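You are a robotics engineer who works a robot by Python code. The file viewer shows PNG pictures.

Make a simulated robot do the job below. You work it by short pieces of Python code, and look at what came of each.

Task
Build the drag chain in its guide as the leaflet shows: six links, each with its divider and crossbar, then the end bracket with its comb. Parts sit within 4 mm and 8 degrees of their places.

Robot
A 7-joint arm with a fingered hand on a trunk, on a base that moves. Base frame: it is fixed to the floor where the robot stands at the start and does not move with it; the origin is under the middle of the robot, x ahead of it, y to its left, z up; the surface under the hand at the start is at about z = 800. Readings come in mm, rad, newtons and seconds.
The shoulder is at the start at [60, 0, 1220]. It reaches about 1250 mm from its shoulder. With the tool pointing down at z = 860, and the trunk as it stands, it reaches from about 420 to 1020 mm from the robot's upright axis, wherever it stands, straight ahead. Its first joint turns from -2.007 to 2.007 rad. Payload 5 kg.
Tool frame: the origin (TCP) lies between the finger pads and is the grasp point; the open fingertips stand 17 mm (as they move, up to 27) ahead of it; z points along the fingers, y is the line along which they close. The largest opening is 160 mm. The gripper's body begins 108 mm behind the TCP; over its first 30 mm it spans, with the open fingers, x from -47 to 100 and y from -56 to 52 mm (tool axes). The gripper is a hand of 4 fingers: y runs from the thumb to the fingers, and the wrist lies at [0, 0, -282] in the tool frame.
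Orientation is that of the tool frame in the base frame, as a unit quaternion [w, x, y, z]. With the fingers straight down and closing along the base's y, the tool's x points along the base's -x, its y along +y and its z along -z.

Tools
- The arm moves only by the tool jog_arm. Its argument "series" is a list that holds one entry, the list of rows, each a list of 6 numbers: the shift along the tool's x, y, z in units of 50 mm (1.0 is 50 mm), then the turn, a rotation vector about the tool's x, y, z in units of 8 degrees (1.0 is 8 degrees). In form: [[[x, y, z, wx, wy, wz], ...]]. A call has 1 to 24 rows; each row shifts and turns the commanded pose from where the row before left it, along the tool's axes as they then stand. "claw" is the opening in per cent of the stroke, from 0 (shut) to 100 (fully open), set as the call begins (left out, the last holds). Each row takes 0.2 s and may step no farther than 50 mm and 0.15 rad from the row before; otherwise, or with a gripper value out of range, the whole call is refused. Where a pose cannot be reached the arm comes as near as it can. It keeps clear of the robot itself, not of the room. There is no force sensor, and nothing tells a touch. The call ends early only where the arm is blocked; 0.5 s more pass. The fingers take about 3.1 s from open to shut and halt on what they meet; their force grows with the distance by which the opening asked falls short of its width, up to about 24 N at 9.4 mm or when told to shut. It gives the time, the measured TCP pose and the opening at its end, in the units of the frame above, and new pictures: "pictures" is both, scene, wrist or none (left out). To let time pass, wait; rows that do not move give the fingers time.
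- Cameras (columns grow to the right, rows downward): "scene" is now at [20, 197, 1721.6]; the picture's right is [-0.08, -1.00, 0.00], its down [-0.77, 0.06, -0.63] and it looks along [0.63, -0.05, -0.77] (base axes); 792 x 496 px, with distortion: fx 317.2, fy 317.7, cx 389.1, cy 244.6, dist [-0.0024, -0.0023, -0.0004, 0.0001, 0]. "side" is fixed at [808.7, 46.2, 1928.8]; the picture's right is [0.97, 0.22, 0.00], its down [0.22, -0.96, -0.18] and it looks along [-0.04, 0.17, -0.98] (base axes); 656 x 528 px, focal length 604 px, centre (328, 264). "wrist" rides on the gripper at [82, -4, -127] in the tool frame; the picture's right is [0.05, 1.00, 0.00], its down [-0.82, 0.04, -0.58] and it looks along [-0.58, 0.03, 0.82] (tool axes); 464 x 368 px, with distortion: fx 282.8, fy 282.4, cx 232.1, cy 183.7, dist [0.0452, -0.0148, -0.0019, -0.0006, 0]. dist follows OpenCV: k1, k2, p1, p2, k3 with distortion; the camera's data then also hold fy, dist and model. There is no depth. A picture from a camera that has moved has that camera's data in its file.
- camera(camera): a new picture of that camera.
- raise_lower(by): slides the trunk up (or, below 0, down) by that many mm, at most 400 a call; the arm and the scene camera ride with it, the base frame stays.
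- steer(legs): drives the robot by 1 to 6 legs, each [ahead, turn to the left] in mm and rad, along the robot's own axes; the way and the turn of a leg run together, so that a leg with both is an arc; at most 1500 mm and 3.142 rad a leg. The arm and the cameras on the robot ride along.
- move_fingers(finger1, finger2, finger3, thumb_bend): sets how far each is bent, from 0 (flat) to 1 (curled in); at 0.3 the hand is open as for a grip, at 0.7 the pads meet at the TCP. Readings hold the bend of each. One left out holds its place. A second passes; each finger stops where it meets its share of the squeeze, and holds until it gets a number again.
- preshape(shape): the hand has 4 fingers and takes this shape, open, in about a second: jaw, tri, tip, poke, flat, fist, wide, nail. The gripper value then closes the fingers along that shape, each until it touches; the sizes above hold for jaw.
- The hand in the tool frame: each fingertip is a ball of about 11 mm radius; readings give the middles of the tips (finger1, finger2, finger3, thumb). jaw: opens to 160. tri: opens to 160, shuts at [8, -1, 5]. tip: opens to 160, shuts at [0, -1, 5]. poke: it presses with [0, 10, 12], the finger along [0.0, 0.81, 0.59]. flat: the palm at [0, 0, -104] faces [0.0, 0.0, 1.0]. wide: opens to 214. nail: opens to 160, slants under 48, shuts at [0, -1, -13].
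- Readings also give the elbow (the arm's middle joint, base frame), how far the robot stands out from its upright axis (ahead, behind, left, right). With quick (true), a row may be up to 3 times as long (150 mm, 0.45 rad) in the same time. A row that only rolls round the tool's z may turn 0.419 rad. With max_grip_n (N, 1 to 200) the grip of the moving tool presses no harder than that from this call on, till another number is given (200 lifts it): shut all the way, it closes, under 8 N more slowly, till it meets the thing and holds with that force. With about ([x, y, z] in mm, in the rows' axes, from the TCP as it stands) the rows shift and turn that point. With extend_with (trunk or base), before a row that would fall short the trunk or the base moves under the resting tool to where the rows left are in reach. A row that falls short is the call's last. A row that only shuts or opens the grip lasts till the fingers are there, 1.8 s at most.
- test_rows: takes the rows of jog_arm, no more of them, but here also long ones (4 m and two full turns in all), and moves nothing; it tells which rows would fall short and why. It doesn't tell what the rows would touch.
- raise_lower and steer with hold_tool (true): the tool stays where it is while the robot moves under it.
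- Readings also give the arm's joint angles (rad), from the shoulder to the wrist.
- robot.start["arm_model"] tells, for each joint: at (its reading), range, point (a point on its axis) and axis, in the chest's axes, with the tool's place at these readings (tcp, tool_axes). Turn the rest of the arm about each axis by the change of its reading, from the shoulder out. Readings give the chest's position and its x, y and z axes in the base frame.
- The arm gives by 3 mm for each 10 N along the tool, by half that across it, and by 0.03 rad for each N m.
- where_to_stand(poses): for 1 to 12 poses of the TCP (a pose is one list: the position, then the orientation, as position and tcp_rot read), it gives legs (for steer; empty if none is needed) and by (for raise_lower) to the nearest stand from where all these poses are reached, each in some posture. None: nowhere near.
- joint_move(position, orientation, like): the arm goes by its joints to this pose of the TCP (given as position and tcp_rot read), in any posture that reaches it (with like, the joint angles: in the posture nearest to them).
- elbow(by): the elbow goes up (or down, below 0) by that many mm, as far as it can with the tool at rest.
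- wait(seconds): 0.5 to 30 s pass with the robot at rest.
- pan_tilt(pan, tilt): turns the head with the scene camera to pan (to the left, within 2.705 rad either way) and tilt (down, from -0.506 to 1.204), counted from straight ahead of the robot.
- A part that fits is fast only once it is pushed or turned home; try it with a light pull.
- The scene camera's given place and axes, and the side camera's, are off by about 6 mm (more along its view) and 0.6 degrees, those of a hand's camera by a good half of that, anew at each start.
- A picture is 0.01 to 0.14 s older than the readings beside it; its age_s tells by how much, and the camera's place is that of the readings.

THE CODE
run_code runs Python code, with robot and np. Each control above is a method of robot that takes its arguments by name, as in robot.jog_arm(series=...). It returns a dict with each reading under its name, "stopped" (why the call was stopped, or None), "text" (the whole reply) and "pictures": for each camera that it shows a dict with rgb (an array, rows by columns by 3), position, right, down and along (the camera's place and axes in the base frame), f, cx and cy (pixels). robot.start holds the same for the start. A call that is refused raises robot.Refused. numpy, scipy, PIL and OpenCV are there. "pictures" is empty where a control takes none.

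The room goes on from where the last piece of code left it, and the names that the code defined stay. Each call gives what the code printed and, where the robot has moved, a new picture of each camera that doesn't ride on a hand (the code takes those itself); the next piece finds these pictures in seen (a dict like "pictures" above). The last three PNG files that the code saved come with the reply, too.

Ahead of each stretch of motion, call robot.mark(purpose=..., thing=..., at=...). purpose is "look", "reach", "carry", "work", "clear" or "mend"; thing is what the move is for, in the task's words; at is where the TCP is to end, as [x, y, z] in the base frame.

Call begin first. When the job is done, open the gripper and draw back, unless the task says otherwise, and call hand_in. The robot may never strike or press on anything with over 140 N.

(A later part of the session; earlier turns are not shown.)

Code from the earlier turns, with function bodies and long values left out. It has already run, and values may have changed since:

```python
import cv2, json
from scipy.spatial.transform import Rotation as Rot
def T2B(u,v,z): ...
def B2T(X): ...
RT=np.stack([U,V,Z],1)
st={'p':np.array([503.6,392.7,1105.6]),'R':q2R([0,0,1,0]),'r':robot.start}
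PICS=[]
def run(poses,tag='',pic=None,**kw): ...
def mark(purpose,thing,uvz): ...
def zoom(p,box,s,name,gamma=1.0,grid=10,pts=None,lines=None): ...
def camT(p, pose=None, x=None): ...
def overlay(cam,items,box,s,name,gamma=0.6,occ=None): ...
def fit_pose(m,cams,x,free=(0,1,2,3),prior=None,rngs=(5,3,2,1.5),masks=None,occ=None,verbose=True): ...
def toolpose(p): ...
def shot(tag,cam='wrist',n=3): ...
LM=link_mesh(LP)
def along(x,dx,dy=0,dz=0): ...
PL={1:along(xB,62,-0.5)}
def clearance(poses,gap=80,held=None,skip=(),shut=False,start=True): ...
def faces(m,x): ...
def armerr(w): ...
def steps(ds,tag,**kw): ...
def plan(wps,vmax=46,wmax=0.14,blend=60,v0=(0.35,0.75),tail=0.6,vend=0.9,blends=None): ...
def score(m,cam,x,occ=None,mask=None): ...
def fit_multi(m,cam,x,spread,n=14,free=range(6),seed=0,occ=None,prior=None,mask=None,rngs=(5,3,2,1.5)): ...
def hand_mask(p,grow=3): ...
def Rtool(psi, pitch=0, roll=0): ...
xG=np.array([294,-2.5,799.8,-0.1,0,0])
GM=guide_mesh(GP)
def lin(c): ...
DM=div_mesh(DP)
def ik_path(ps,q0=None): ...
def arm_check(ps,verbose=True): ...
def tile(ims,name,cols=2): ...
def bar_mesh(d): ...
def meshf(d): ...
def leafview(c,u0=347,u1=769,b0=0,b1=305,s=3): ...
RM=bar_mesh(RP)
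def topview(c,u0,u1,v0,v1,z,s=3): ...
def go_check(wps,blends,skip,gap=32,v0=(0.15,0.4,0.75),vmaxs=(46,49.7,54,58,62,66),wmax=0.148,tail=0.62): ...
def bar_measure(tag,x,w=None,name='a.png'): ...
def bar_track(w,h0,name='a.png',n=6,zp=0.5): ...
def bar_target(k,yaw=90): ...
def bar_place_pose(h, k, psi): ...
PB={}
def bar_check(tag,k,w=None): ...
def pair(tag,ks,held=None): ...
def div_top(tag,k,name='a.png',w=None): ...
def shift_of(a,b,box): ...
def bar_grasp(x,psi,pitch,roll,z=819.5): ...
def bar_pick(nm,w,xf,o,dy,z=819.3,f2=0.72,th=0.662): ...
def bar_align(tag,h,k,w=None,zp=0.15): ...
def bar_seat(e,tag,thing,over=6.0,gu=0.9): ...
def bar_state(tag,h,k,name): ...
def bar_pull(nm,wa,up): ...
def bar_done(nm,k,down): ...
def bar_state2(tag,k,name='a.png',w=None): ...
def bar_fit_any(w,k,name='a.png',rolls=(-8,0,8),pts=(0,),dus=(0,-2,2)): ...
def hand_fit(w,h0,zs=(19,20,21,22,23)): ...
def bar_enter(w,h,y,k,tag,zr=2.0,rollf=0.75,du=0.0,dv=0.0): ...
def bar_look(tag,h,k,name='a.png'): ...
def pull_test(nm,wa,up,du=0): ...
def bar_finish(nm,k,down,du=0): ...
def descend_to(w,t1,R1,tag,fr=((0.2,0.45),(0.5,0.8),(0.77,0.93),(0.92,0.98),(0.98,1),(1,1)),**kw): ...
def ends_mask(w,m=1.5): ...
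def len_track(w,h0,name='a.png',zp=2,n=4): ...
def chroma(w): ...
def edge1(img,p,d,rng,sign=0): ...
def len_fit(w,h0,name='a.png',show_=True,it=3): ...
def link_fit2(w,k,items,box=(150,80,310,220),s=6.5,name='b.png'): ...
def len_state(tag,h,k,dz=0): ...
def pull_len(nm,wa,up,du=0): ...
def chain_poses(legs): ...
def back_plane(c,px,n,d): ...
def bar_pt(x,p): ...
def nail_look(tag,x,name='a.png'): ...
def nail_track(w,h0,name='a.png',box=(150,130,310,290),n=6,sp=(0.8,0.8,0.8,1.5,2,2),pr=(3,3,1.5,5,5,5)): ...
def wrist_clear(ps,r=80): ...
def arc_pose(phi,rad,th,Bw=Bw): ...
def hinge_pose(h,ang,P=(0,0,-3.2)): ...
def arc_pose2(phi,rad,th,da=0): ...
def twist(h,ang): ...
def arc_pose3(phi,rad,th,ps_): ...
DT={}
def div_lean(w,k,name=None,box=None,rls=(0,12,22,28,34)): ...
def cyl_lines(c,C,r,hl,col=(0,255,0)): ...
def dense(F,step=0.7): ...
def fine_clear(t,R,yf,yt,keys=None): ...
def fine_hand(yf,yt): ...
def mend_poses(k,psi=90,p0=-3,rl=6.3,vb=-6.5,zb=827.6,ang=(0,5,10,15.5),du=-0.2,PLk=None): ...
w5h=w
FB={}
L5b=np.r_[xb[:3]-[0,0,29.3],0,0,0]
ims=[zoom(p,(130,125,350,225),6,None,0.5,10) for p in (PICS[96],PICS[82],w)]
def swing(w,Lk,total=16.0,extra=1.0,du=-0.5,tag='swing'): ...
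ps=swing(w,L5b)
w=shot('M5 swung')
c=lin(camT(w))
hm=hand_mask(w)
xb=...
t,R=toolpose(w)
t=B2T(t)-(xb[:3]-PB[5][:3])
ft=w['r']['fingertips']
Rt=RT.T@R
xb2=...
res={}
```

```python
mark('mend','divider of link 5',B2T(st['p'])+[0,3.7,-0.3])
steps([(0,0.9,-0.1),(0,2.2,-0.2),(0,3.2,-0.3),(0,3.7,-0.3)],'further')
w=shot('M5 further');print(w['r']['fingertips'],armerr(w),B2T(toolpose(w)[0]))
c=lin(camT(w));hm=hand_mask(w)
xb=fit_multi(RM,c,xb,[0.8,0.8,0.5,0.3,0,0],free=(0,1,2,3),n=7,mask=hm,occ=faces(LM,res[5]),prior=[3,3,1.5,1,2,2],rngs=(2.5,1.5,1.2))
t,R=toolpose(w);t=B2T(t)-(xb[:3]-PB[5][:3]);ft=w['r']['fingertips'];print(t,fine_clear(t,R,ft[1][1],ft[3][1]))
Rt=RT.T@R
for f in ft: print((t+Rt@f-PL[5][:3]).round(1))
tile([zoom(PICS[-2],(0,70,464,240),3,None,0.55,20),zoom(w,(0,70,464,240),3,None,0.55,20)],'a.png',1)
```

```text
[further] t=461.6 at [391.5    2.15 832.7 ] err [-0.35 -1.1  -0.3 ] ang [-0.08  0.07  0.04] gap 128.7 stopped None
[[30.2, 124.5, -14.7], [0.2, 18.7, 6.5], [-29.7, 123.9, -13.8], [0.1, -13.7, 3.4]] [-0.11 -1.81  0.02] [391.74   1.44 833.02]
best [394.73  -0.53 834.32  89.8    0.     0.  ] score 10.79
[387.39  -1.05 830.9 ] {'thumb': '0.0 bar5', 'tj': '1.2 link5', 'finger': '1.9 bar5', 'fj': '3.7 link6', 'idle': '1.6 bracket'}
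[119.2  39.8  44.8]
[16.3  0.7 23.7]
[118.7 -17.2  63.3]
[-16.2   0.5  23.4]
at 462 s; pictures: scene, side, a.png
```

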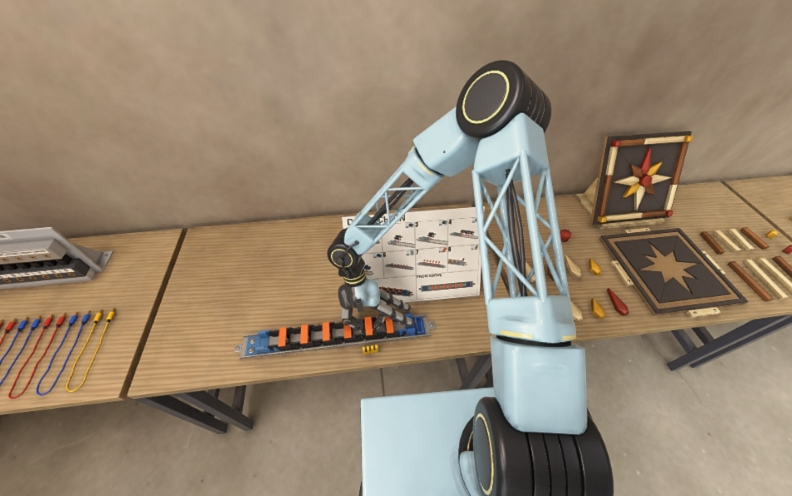

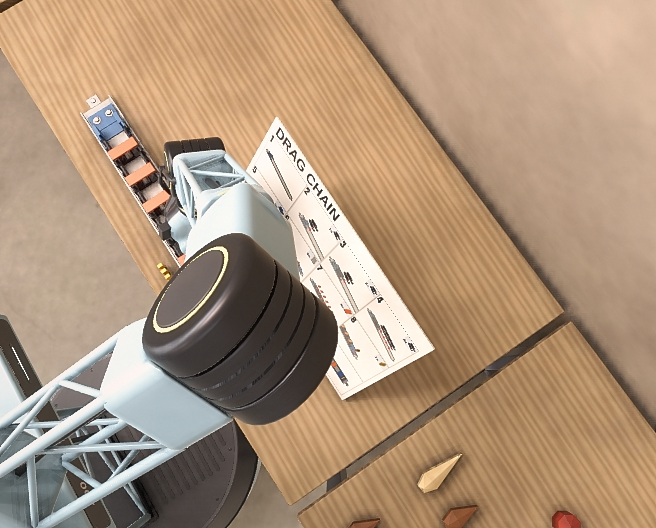

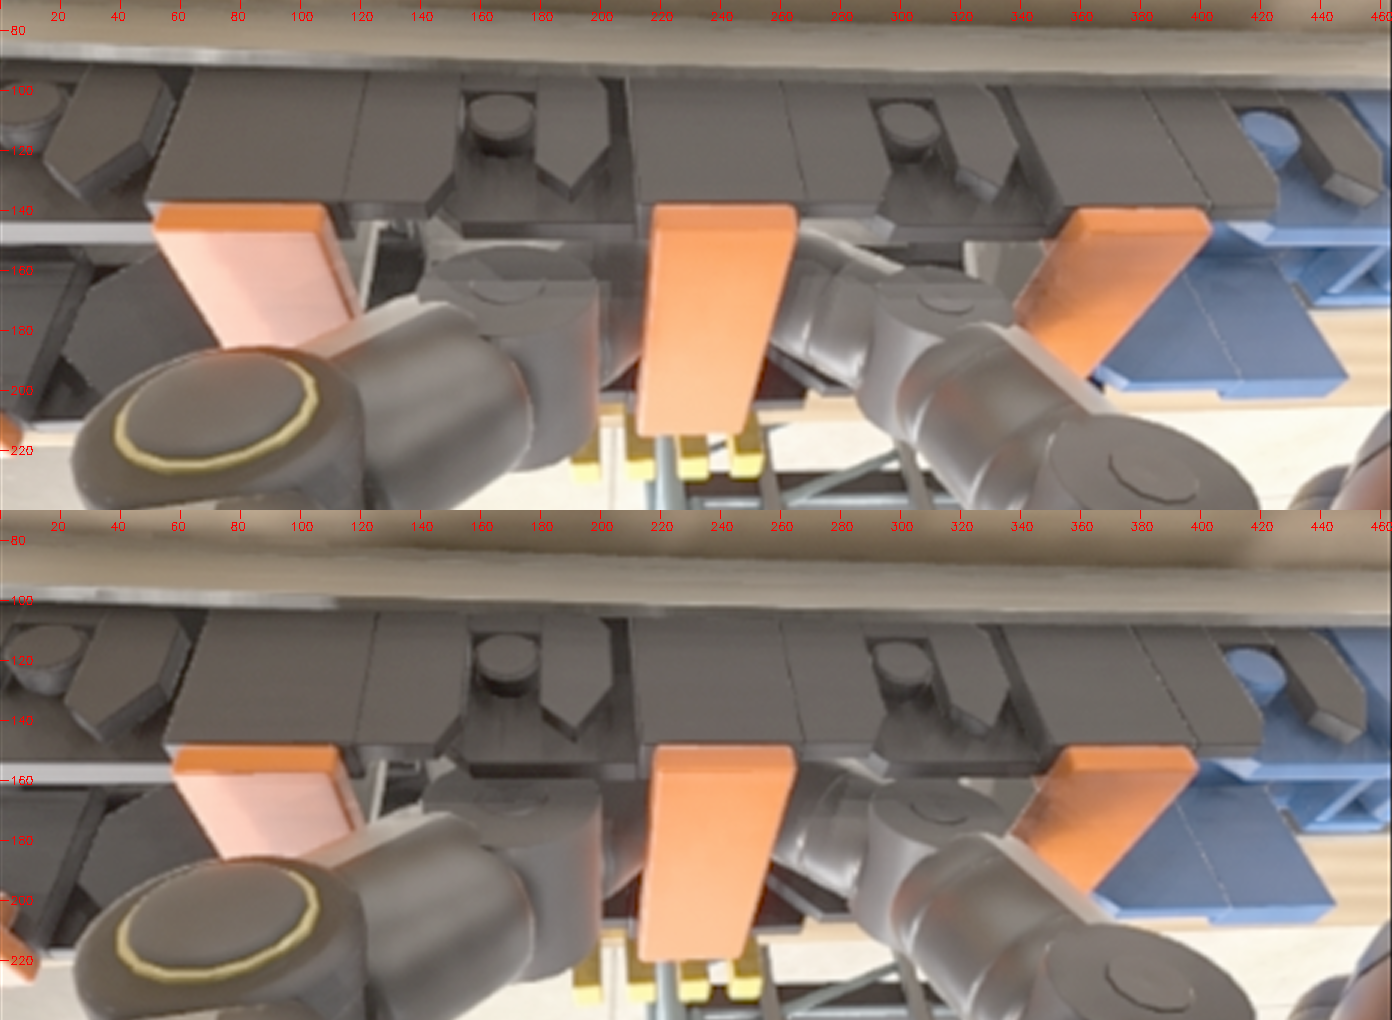

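```python
mark('mend','divider of link 5',B2T(st['p'])+[2.6,0,0.6])
steps([(0,0,0),(0.8,0,0.1),(1.8,0,0.3),(2.6,0,0.6),(2.6,0,0.6)],'open 5',claw=17)
w=shot('M5 open');print(w['r']['fingertips'],armerr(w),B2T(toolpose(w)[0]))
c=lin(camT(w));hm=hand_mask(w)
xb=fit_multi(RM,c,xb,[0.8,0.8,0.5,0.3,0,0],free=(0,1,2,3),n=7,mask=hm,occ=faces(LM,res[5]),prior=[3,3,1.5,1,2,2],rngs=(2.5,1.5,1.2))
t,R=toolpose(w);t=B2T(t)-(xb[:3]-PB[5][:3]);ft=w['r']['fingertips'];print(t,fine_clear(t,R,ft[1][1],ft[3][1]))
Rt=RT.T@R
for f in ft: print((t+Rt@f-PL[5][:3]).round(1))
tile([zoom(PICS[-2],(0,70,464,240),3,None,0.55,20),zoom(w,(0,70,464,240),3,None,0.55,20)],'a.png',1)
```

```text
[open 5] t=463.0 at [395.12   2.68 834.1 ] err [ 0.67 -0.57  0.5 ] ang [ 0.09  0.11 -0.11] gap 27.0 stopped None
[[30.2, 124.5, -14.7], [0.0, 23.6, 6.1], [-29.7, 122.8, -12.7], [-0.1, -25.1, 4.6]] [ 0.55 -1.77  0.98] [395.01   1.48 834.58]
best [394.31  -1.01 834.59  89.91   0.     0.  ] score 10.48
[391.07  -0.53 832.19] {'thumb': '0.9 bar4', 'tj': '1.0 link5', 'finger': '1.9 bar6', 'fj': '0.4 bar6', 'idle': '2.8 bracket'}
[122.9  40.2  46.1]
[24.8  1.4 26. ]
[121.4 -17.2  63.3]
[-23.8   0.   22.4]
at 463 s; pictures: scene, side, a.png
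```

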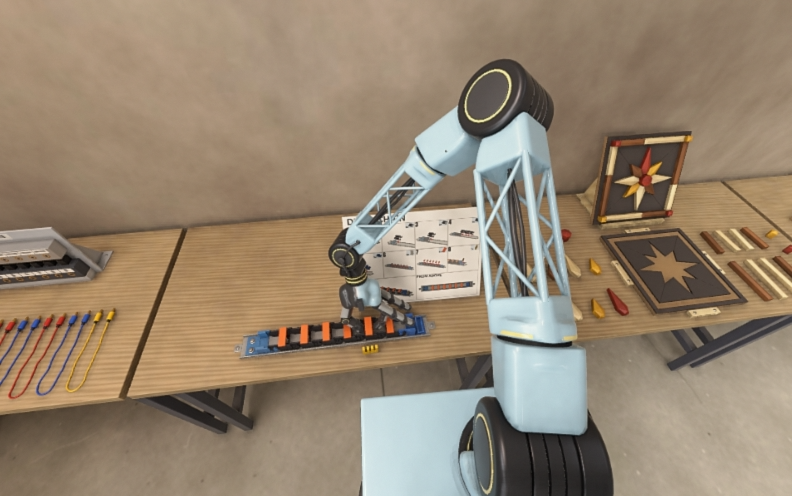

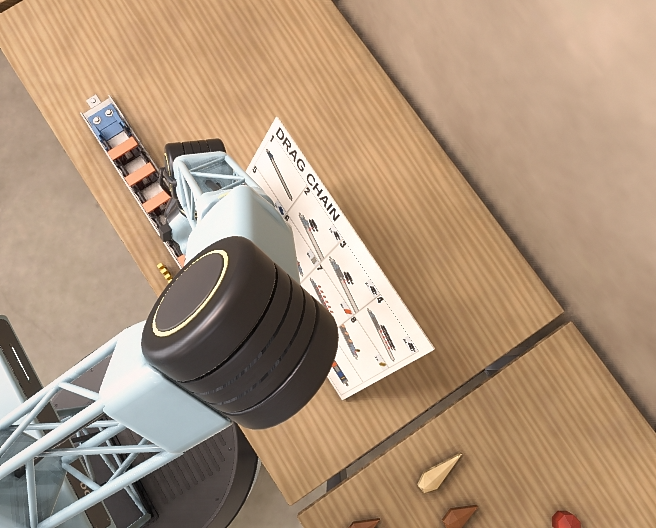

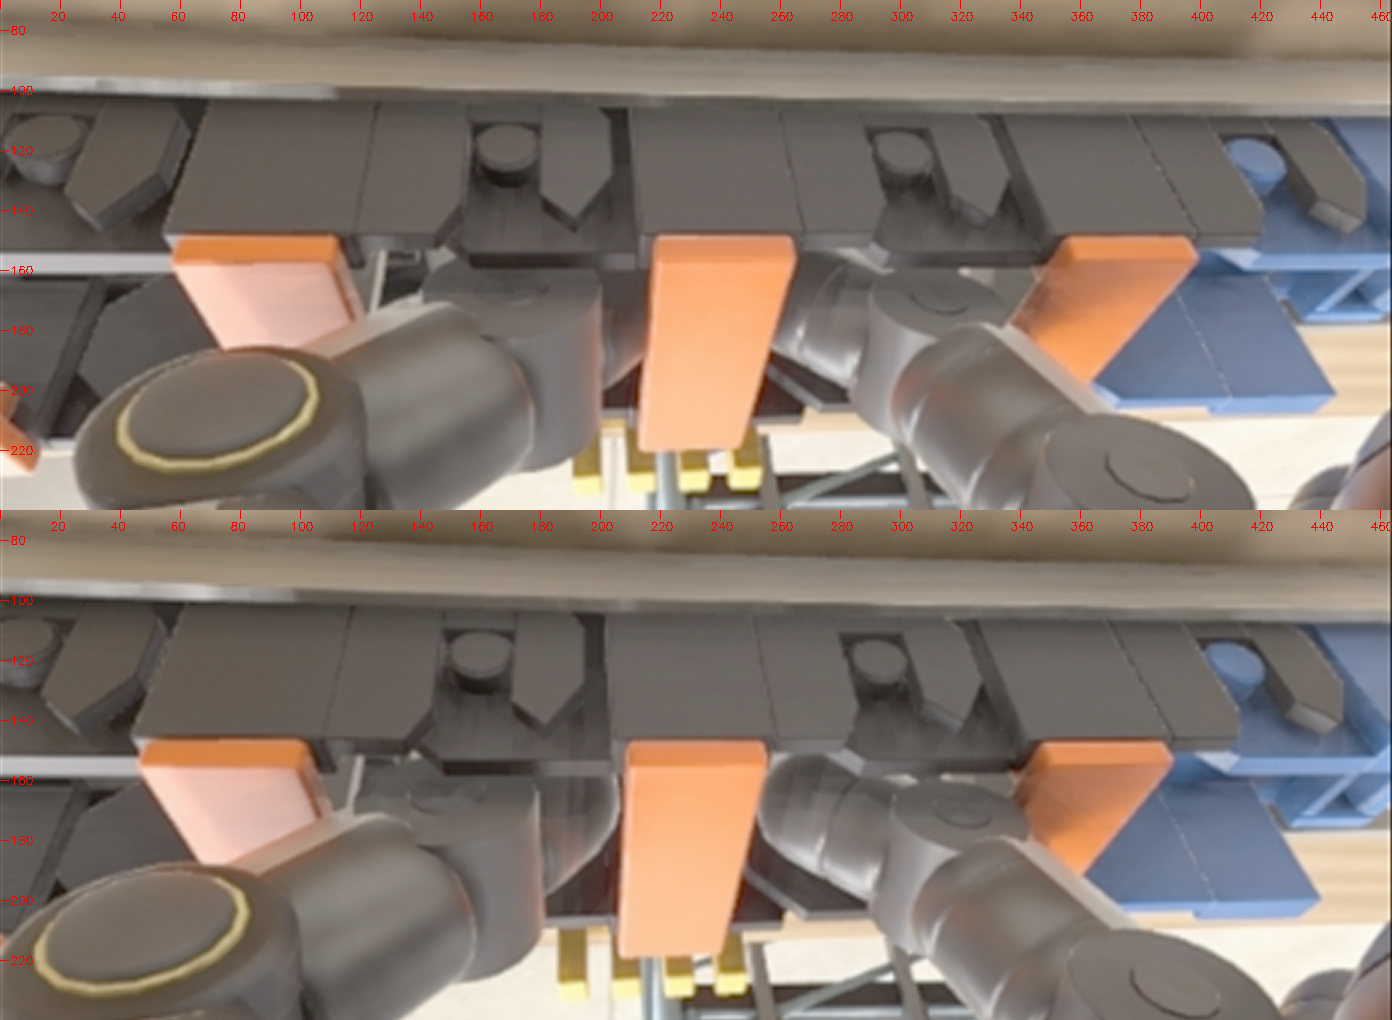

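```python
L6=np.array([456.8,-2.6,803.4,0,0,0])
mp,piv=mend_poses(6,PLk=L6,du=0.2,vb=-6.3)
p0=B2T(st['p']);R0=st['R'].copy();hov=mp[0][0]+[0,1.5,34]
up=[(T2B(*(p0+d)),R0) for d in([-0.3,-0.3,2.5],[-0.7,-0.6,8],[-0.7,-0.8,16],[-0.7,-0.8,25])]
sv=(st['p'],st['R']);st['p'],st['R']=up[-1]
ps=plan([(p0+[-0.5,-1,39],Rtool(90,-16.5,6.3)),(hov+[-6,0,7],Rtool(90,-5,6.3)),(hov,mp[0][1])],vmax=20,wmax=0.08,blends=[9,6],v0=(0.55,0.8),tail=0.6);st['p'],st['R']=sv
ps=up+ps
print(len(ps),clearance(ps,gap=27,skip=('chain',)));arm_check(ps)
off=np.array([3.9,1.5,1.0])
for p,R in ps: print(B2T(p).round(1),fine_clear(B2T(p)-off,R,24,-25.5))
mark('mend','divider of link 6',mp[0][0])
run(ps,'to link 6')
w=shot('M6 hover');print(w['r']['fingertips'],armerr(w))
zoom(w,(0,40,464,240),3.3,'a.png',0.55,grid=20);
```

```text
12 {'leaflet': (11.0, 0, [84.0, -4.0, -135.0]), 'table': (14.1, 0, [0.0, -26.0, 4.0]), 'forearm': (85.2, 0, None)}
forearm (86.7, 0) end q [ 0.09  0.75  0.62  2.38  1.94 -0.53 -0.04] margin [1.8  1.06 1.77 0.18 0.56 1.17 2.62] min|j6| 0.53 max step [0.02 0.05 0.05 0.06 0.08 0.07 0.07] elbow [ 625.  -21. 1563.]
[394.2   2.9 836.1] {'thumb': '1.2 link5', 'tj': '0.2 link5', 'finger': '3.1 link6', 'fj': '2.5 bar6', 'idle': '6.4 bracket'}
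[393.8   2.6 841.6] {'thumb': '3.2 link5', 'tj': '1.7 link5', 'finger': '3.5 bar5', 'fj': '6.4 bar6', 'idle': '10.5 bracket'}
[393.8   2.4 849.6] {'thumb': '3.0 bar5', 'tj': '8.0 link5', 'finger': '3.7 bar5', 'fj': '13.1 bar6', 'idle': '17.5 bracket'}
[393.8   2.4 858.6] {'thumb': '5.0 bar5', 'tj': '16.1 bar4', 'finger': '7.5 bar5', 'fj': '21.2 bar6', 'idle': '25.9 bracket'}
[394.6   2.2 868. ] {'thumb': '10.2 bar5', 'tj': '25.2 bar4', 'finger': '14.9 bar5', 'fj': '30.3 bar6', 'idle': '35.7 bracket'}
[405.6   0.3 872.9] {'thumb': '10.0 bar5', 'tj': '30.7 bar5', 'finger': '20.1 bar6', 'fj': '34.6 bar6', 'idle': '41.9 bracket'}
[422.6  -2.5 873.3] {'thumb': '10.0 bar5', 'tj': '29.3 bar5', 'finger': '15.4 bar6', 'fj': '35.8 bar6', 'idle': '45.4 bracket'}
[439.5  -5.3 873.8] {'thumb': '12.6 bar5', 'tj': '30.6 bar5', 'finger': '15.8 bar6', 'fj': '39.1 bar6', 'idle': '53.5 bracket'}
[451.1  -7.  872.3] {'thumb': '16.8 link6', 'tj': '30.8 bar5', 'finger': '15.8 bar6', 'fj': '42.1 bracket', 'idle': '59.5 bracket'}
[454.7  -7.1 869.1] {'thumb': '12.6 bar6', 'tj': '29.0 bar5', 'finger': '14.4 bar6', 'fj': '38.7 bracket', 'idle': '59.7 bracket'}
[455.9  -7.1 867.7] {'thumb': '10.6 bar6', 'tj': '28.1 bar5', 'finger': '13.8 bar6', 'fj': '37.2 bracket', 'idle': '59.5 bracket'}
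[456.5  -7.1 867.1] {'thumb': '9.9 bar6', 'tj': '27.8 bar5', 'finger': '13.6 bar6', 'fj': '36.5 bracket', 'idle': '59.5 bracket'}
[to link 6] t=465.8 at [455.67  -9.05 867.4 ] err [-0.78 -1.91  0.34] ang [-0.09  0.01 -0.09] gap 26.7 stopped None
[[30.2, 124.5, -14.7], [-0.2, 24.5, 6.4], [-29.7, 122.8, -12.7], [0.4, -26.5, 4.1]] [-1.23 -1.56 -0.19]
at 466 s; pictures: scene, side, a.png
```

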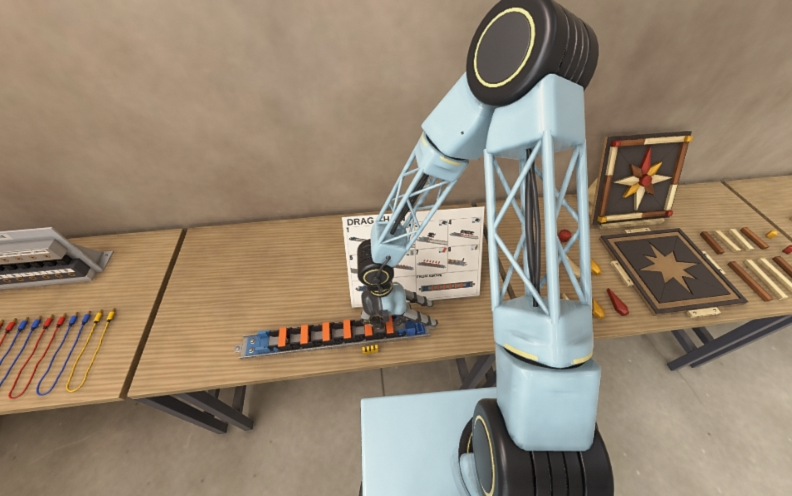

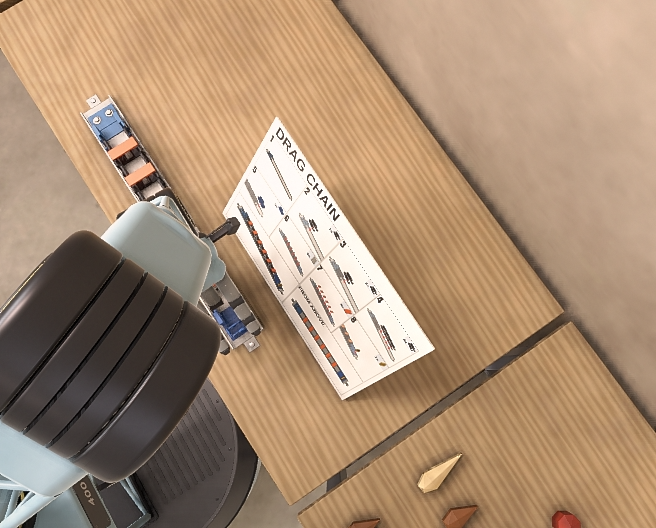

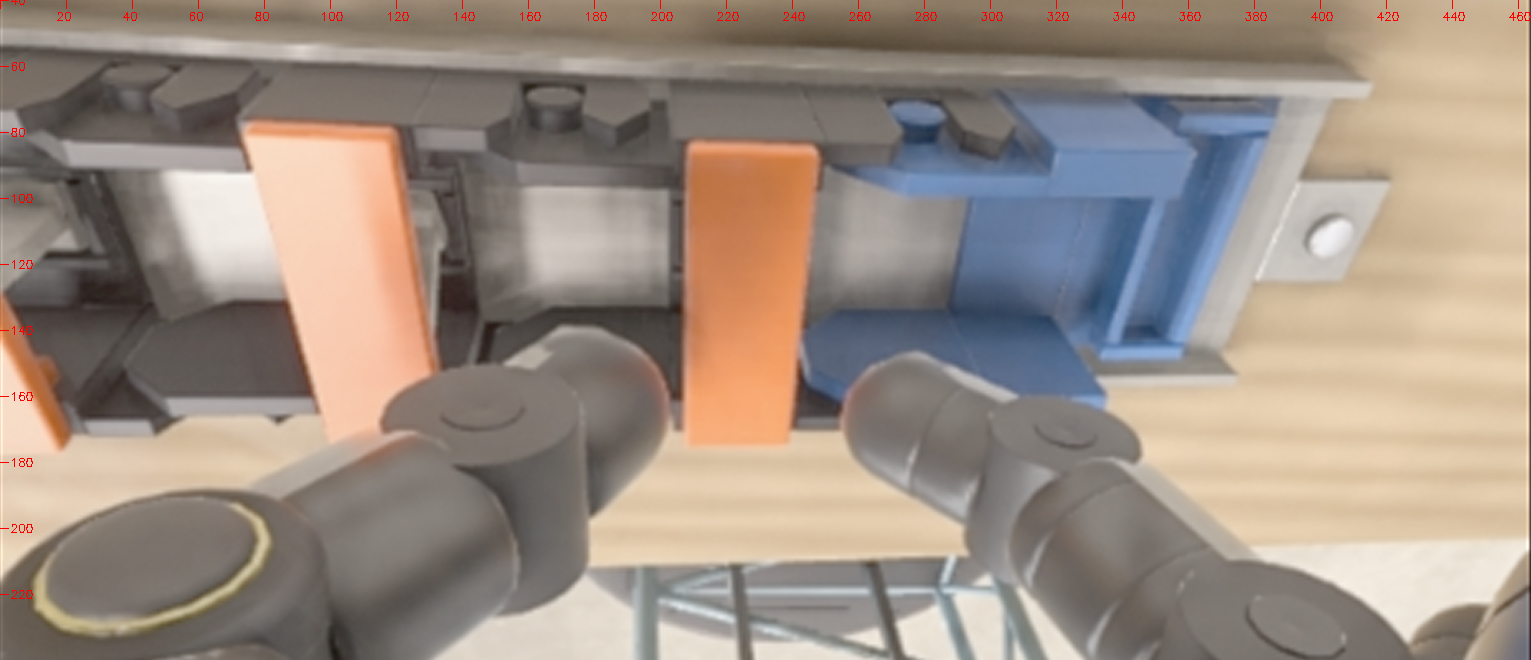

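```python
w6h=w;c=lin(camT(w));hm=hand_mask(w)
for k,x0 in((5,[394.5,-1,833,90,0,0]),(6,[456.8,-2.3,833,-90,0,0])):
    FB[k]=fit_multi(RM,c,np.array(x0,float),[1,0.8,0.4,0.5,0,0],free=(0,1,2,3),n=7,mask=hm,occ=faces(LM,np.array([x0[0],x0[1],803.5,0,0,0])),prior=[3,3,0.7,2,2,2],rngs=(2.5,1.5,1.2))
FL={}
for k in(4,5,6):
    x0=np.r_[FB[k][:3]-[0,0,29.3],0,0,0] if k>4 else np.r_[FB[5][:3]-[62.4,0,29.3],0,0,0]
    occ=np.vstack([faces(RM,FB[j]) for j in(5,6)]+[faces(LM,along(x0,d)) for d in(-62.3,62.3)])
    FL[k]=fit_multi(LM,c,x0,[0.7,0.5,0,0.3,0,0],n=5,free=(0,1,3),prior=[3,3,1,0.7,1,1],occ=occ,mask=hm,rngs=(2.5,1.5,1.2))
occ=np.vstack([faces(RM,FB[j]) for j in(5,6)]+[faces(LM,FL[k]) for k in FL])
up_=along(FL[5],0,0,4.6);ln=DT[5]-PL[5]+FL[5];ln[3:]=DT[5][3:]
bx=(105,85,160,165)
tile([zoom(w,bx,10,None,0.55,10),overlay(camT(w),[(DM,up_,(0,255,0))],bx,10,None,0.55,occ=occ),overlay(camT(w),[(DM,ln,(255,0,255))],bx,10,None,0.55,occ=occ)],'a.png',3)
```

```text
best [395.79   1.55 838.19  89.64   0.     0.  ] score 7.31
best [455.76  -0.41 834.31 -90.19   0.     0.  ] score 8.24
best [335.09   2.23 808.89   0.12   0.     0.  ] score 3.83
best [396.32   2.06 808.89  -0.1    0.     0.  ] score 3.80
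best [455.96  -0.11 805.01   0.29   0.     0.  ] score 4.20
at 466 s; pictures: a.png
```

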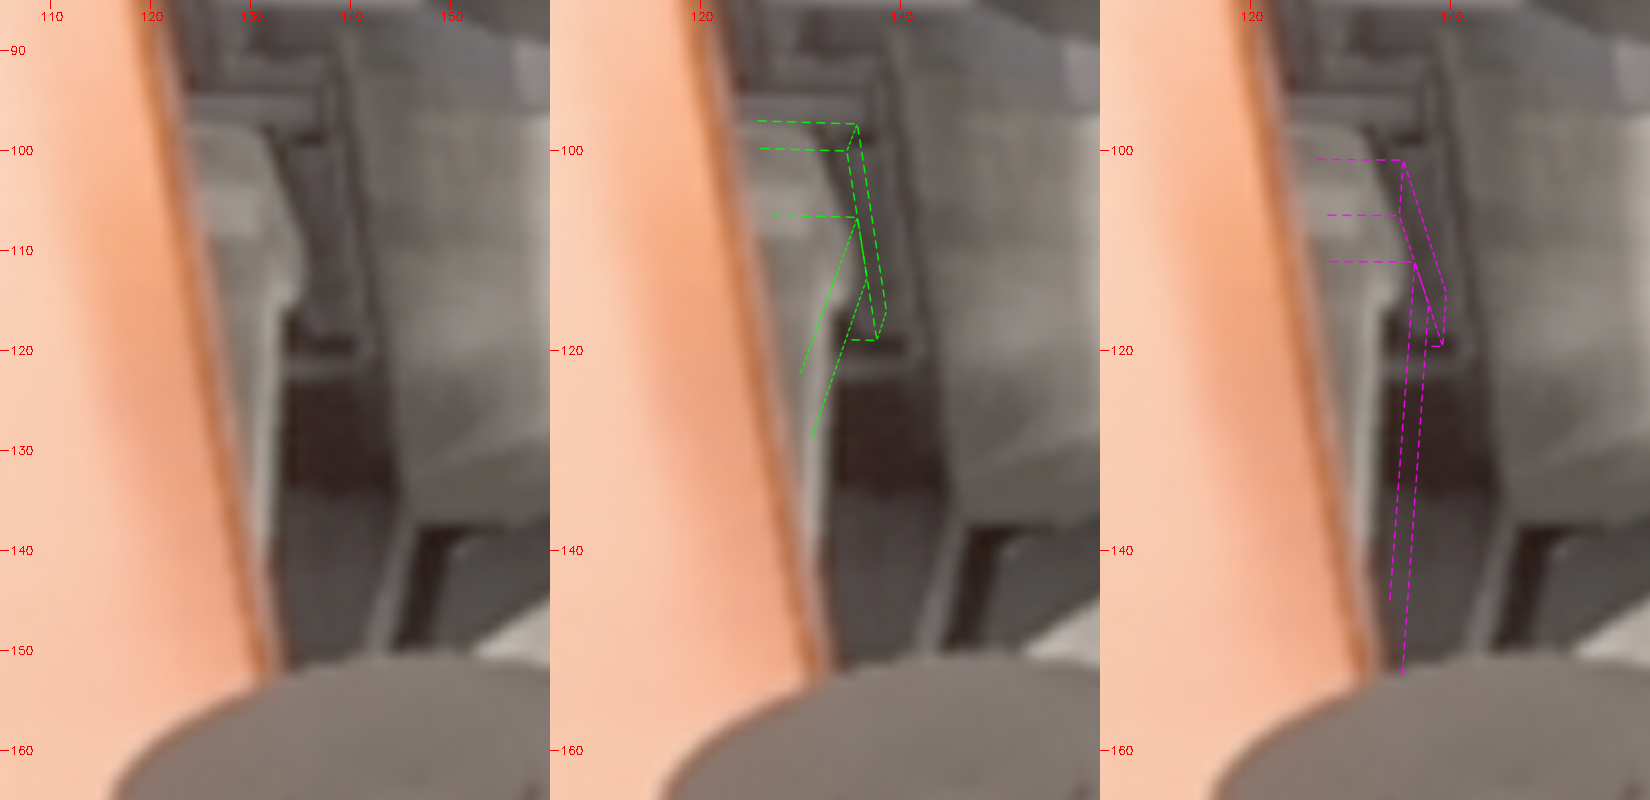

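```python
for z in(832.2,833.2,834.2,835.5,837,838.2):
    out=[]
    for k,x0 in((5,[394.5,-1,z,90,0,0]),(6,[456,-1.5,z,-90,0,0])):
        x0=np.array(x0,float);x0[1]+=(z-833.5)*0.55
        oc=faces(LM,np.array([x0[0],x0[1],z-29.3,0,0,0]))
        y_=fit_pose(RM,[c],x0,free=(0,1,3),prior=[3,3,1,2,2,2],occ=oc,rngs=(2.5,1.5,1.2),masks=[hm],verbose=False);out.append((y_[:4].round(1).tolist(),round(score(RM,c,y_,oc,hm),1)))
        x1=np.r_[y_[:3]-[0,0,29.3],0,0,0];oc=np.vstack([faces(RM,y_)]+[faces(LM,along(x1,d)) for d in(-62.3,62.3)])
        y1=fit_pose(LM,[c],x1,free=(0,1,3),prior=[3,3,1,1,2,2],occ=oc,rngs=(2.5,1.5,1.2),masks=[hm],verbose=False);out.append((y1[:4].round(1).tolist(),round(score(LM,c,y1,oc,hm),2)))
    print(out)
print([(i,p['tag']) for i,p in enumerate(PICS) if p.get('cam')=='wrist' and ('D' in p['tag'] or 'L' in p['tag'])])
```

```text
[([394.4, -1.1, 832.2, 89.8], 5.3), ([393.7, -0.4, 802.9, -0.6], 4.71), ([455.9, -1.1, 832.2, -89.8], 8.3), ([456.3, -0.7, 802.9, 0.4], 4.36)]
[([393.8, -0.7, 833.2, 89.7], 7.5), ([393.6, -0.0, 803.9, -0.5], 4.75), ([455.9, -0.8, 833.2, -90.0], 8.3), ([456.2, -0.5, 803.9, 0.3], 4.29)]
[([394.2, -0.4, 834.2, 89.6], 7.5), ([393.8, 0.3, 804.9, -0.5], 4.46), ([455.8, -0.4, 834.2, -90.2], 8.2), ([456.0, -0.1, 804.9, 0.3], 4.2)]
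[([394.5, 0.3, 835.5, 90.7], 7.5), ([394.0, 0.9, 806.2, -0.3], 4.23), ([455.6, 0.0, 835.5, -90.2], 8.1), ([455.5, 0.3, 806.2, 0.1], 3.97)]
[([394.9, 0.8, 837.0, 91.6], 7.1), ([394.6, 1.4, 807.7, -0.3], 3.78), ([455.4, 0.6, 837.0, -90.4], 7.9), ([455.3, 0.7, 807.7, -0.1], 3.75)]
[([394.2, 1.5, 838.2, 89.4], 5.8), ([394.2, 2.0, 808.9, -0.1], 3.95), ([455.6, 1.0, 838.2, -89.7], 7.4), ([455.5, 1.1, 808.9, -0.3], 3.67)]
[(1, 'L1 hover'), (2, 'L1 near'), (3, 'L1 at'), (4, 'L1 grip'), (5, 'L1 to guide'), (6, 'L1 over seats'), (7, 'L1 trim'), (8, 'L1 enter'), (9, 'L1 press'), (10, 'L1 pull'), (11, 'L1 press2'), (12, 'L1 pull2'), (13, 'L1 open'), (17, 'L5 hover'), (18, 'L5 grip'), (19, 'L5 over'), (20, 'L5 trim'), (21, 'L5 trim2'), (22, 'L5 enter'), (23, 'L5 seat'), (24, 'L5 open'), (25, 'L4 at'), (26, 'L4 grip'), (27, 'L4 over'), (28, 'L4 trim'), (29, 'L4 trim'), (30, 'L4 trim'), (31, 'L4 enter'), (32, 'L4 seat'), (33, 'L4 open'), (35, 'L2 at'), (36, 'L2 grip'), (37, 'L2 grip b'), (38, 'L2 tuck'), (39, 'L2 over'), (40, 'L2 trim'), (41, 'L2 enter'), (42, 'L2 seat'), (43, 'L2 open'), (44, 'L3 at'), (45, 'L3 grip'), (46, 'L3 ease'), (47, 'L3 free'), (48, 'L3 regrip'), (49, 'L3 over'), (50, 'L3 trim'), (51, 'L3 enter'), (52, 'L3 seat'), (53, 'L3 open'), (54, 'L6 hover'), (55, 'L6 at'), (56, 'L6 grip'), (57, 'L6 over'), (58, 'L6 trim'), (59, 'L6 enter'), (60, 'L6 seat'), (61, 'L6 open'), (70, 'D3 hover'), (71, 'D3 at'), (72, 'D3 trim'), (73, 'D3 trim2'), (74, 'D3 grip'), (75, 'D3 above'), (76, 'D3 low'), (77, 'D3 low2'), (78, 'D3 seat'), (79, 'D3 open'), (80, 'D2 hover'), (81, 'D2 down'), (82, 'D2 grip'), (83, 'D2 grip2'), (84, 'D2 above'), (85, 'D2 seat'), (86, 'D2 open'), (87, 'D6 hover'), (88, 'D6 down'), (89, 'D6 trim'), (90, 'D6 grip'), (91, 'D6 above'), (92, 'D6 seat'), (93, 'D6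 open'), (94, 'D5 hover'), (95, 'D5 down'), (96, 'D5 grip'), (97, 'D5 above'), (98, 'D5 seat'), (99, 'D5 open'), (100, 'D1 hover'), (101, 'D1 down'), (102, 'D1 grip'), (103, 'D1 above'), (104, 'D1 seat'), (105, 'D1 open'), (106, 'D4 hover'), (107, 'D4 down'), (108, 'D4 grip'), (109, 'D4 above'), (110, 'D4 seat'), (111, 'D4 home'), (112, 'D4 open'), (131, 'D top'), (132, 'D press'), (133, 'D around'), (134, 'D trim'), (135, 'D pinch'), (136, 'D pull'), (137, 'D back')]
at 466 s; pictures: none, as the robot has not moved
```

```python
FL[5]=np.array([393.65,-0.2,803.5,-0.5,0,0]);FL[6]=np.array([456.2,-0.6,803.5,0.3,0,0]);FB[5]=np.array([393.9,-0.7,832.9,89.7,0,0]);FB[6]=np.array([455.9,-0.9,832.9,-90,0,0])
occ=np.vstack([faces(RM,FB[j]) for j in(5,6)]+[faces(LM,FL[k]) for k in(5,6)])
best=[]
for rl in(18,23,28,33):
    for du in(-1,0,1):
        for pt in(-4,0,4):
            x0=along(FL[5],du,0.3,4.6+6*np.sin(np.radians(rl)));x0[5]=rl;x0[4]=pt
            y_=fit_pose(DM,[c],x0,free=(0,1,2,3,4,5),prior=[1.5,1.5,1,3,4,5],occ=occ,rngs=(2,1.5,1.2),masks=[hm],verbose=False);best.append((score(DM,c,y_,occ,hm),y_))
best.sort(key=lambda a:-a[0])
for s_,y_ in best[:8]: print('%.2f'%s_,y_-FL[5])
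a=overlay(camT(w),[(DM,best[0][1],(255,0,255)),(LM,FL[5],(0,255,255))],bx,10,None,0.55,occ=occ)
ims=[a]
for i,b_ in((97,(60,70,150,170)),(109,(300,70,390,170)),(79,(60,100,150,200))):
    ims.append(zoom(PICS[i],b_,8,None,0.4,10))
tile(ims,'a.png',2)
tile([zoom(PICS[i],(0,0,464,368),1.7,None,0.5,0) for i in(97,109,79,111)],'b.png',2)
```

```text
8.12 [ -0.32   0.49   7.41 -10.98   6.96  28.73]
7.56 [ -0.29   1.26   6.83 -10.56   7.1   22.38]
7.26 [ -0.25   0.64   7.85 -11.16   7.12  29.18]
7.01 [-1.07  0.05  7.94 -1.84  4.75 31.04]
7.01 [ 0.84  1.43  6.3  -7.89  2.69 17.64]
6.71 [-0.22  1.13  6.33 -4.25  4.07 18.09]
6.69 [ 0.63  1.25  6.32 -4.39  1.77 18.72]
6.48 [-1.42  0.53  6.45  0.21  6.63 18.19]
at 466 s; pictures: a.png, b.png
```

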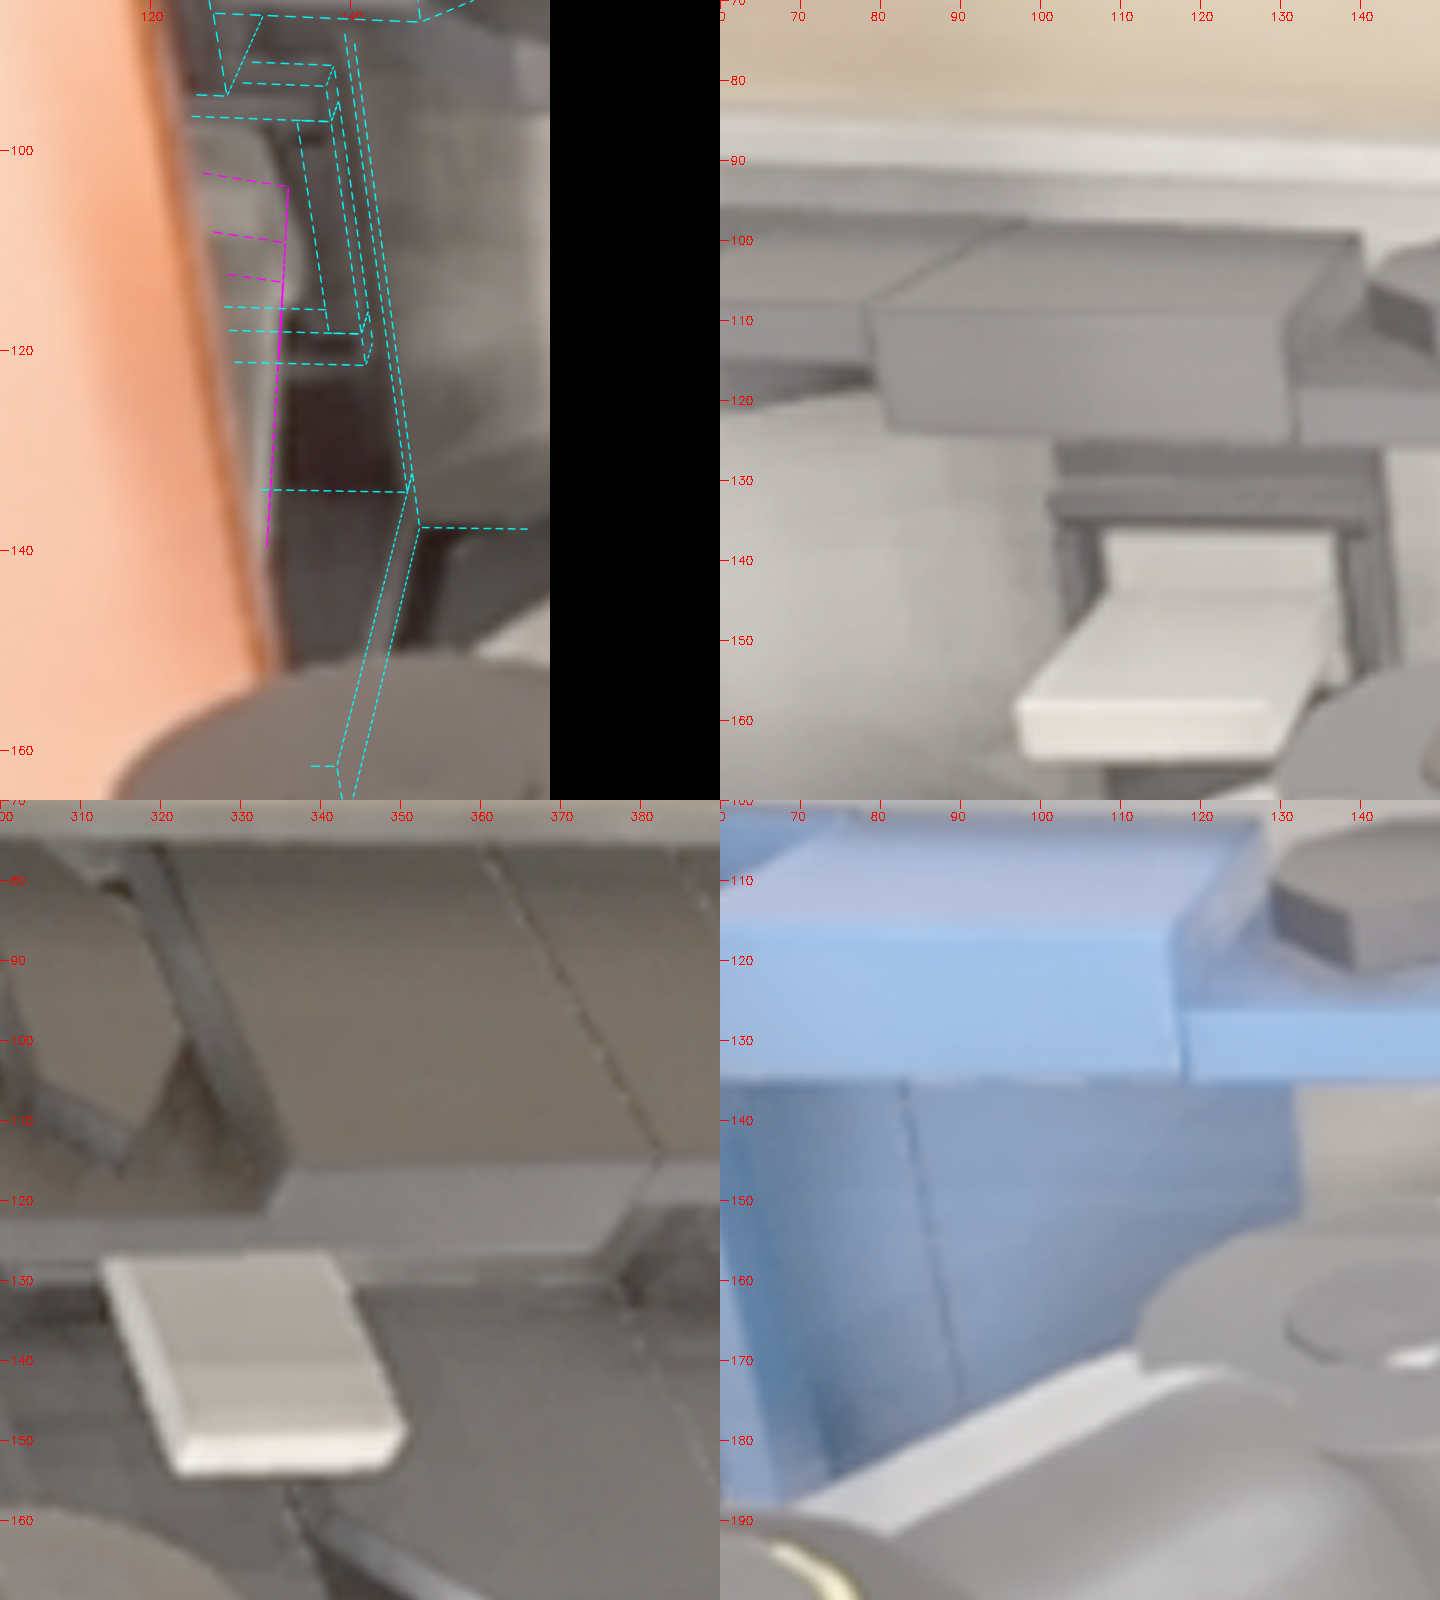

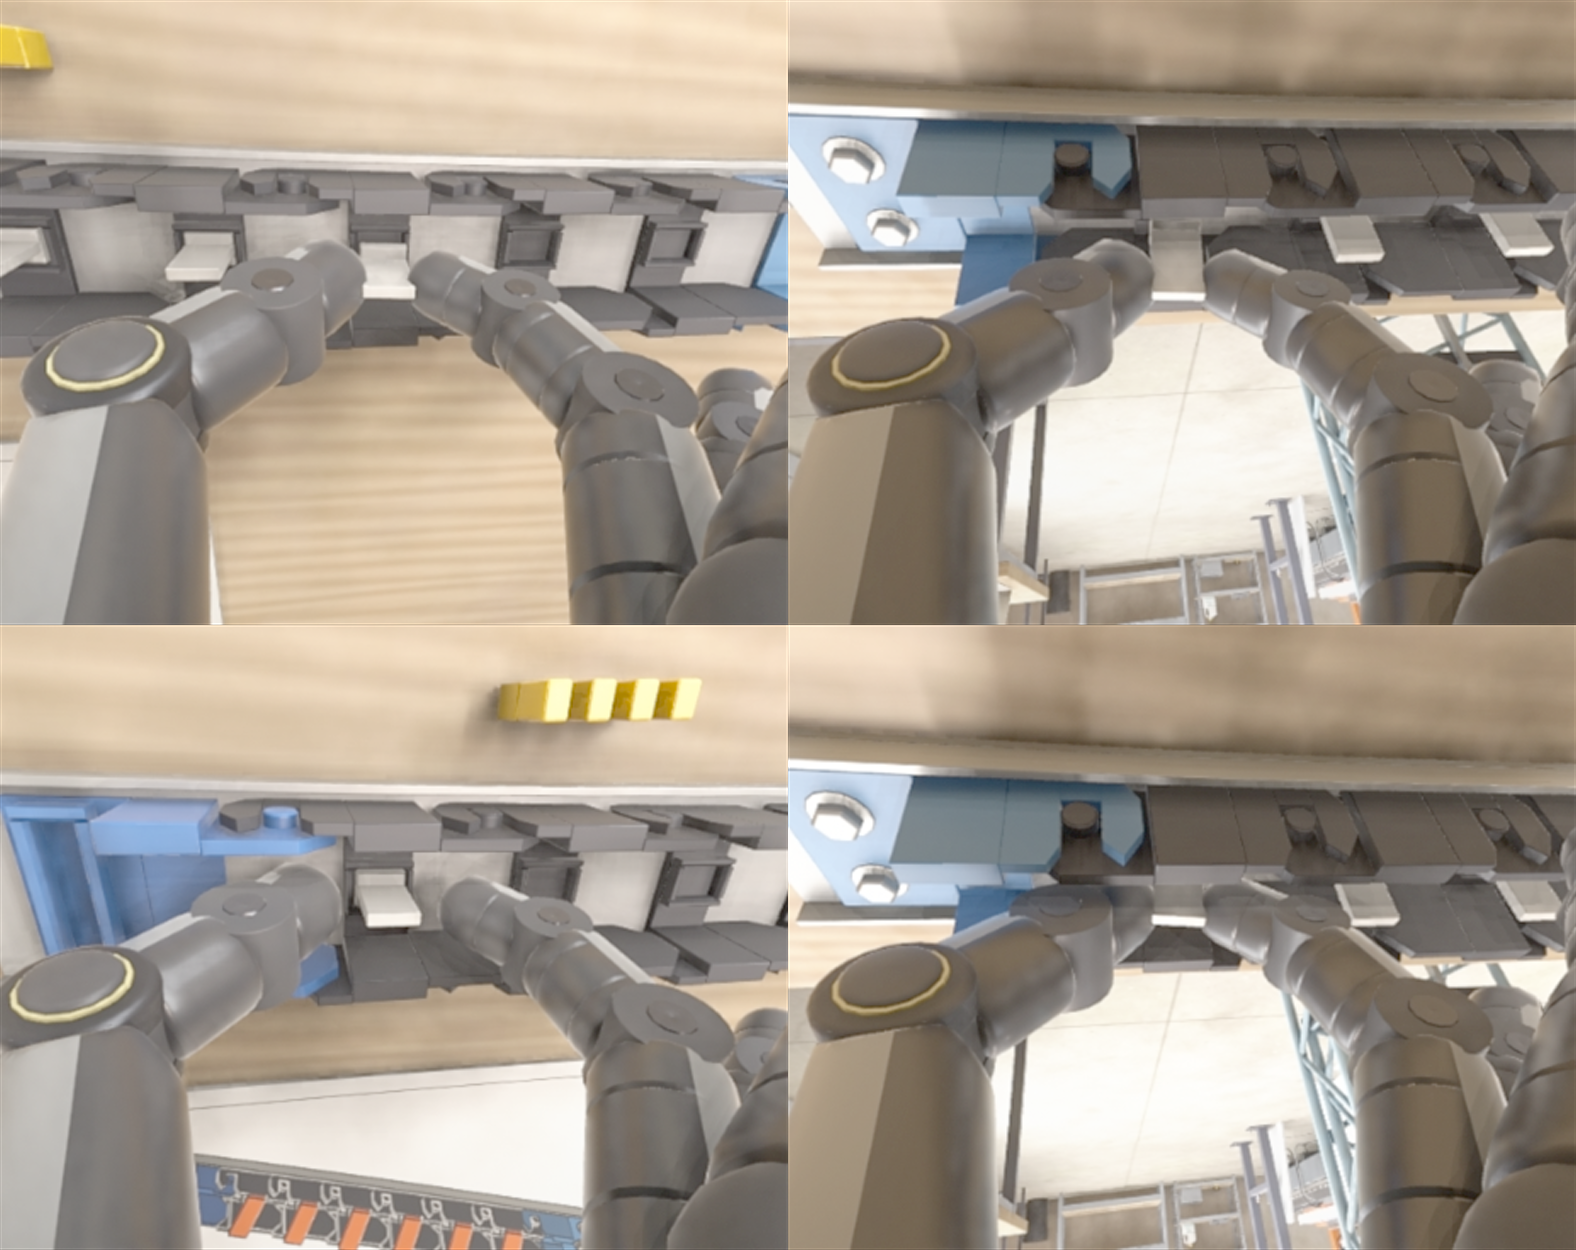

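```python
def stretch(im,lo=1,hi=99):
    g=im.astype(float);a,b=np.percentile(g,lo),np.percentile(g,hi);return ((g-a)/(b-a)*255).clip(0,255).astype(np.uint8)
ims=[stretch(zoom(PICS[i],b_,13,None,0.7,0),1,70) for i,b_ in((97,(285,120,340,170)),(97,(368,118,423,168)),(79,(295,128,350,178)),(79,(378,130,433,180)))]
tile(ims,'a.png',2)
wn=[p for p in PICS if p['tag']=='now' and p['cam']=='wrist'][-1]
ims=[stretch(zoom(wn,(205,102,265,152),13,None,0.8,0),1,85),stretch(zoom(wn,(200,178,260,228),13,None,0.8,0),1,85),stretch(zoom(w5h,(285,95,345,155),11,None,0.8,0),1,70),stretch(zoom(w6h,(105,85,165,145),11,None,0.8,0),1,70)]
tile(ims,'b.png',2)
```

```text
at 466 s; pictures: a.png, b.png
```

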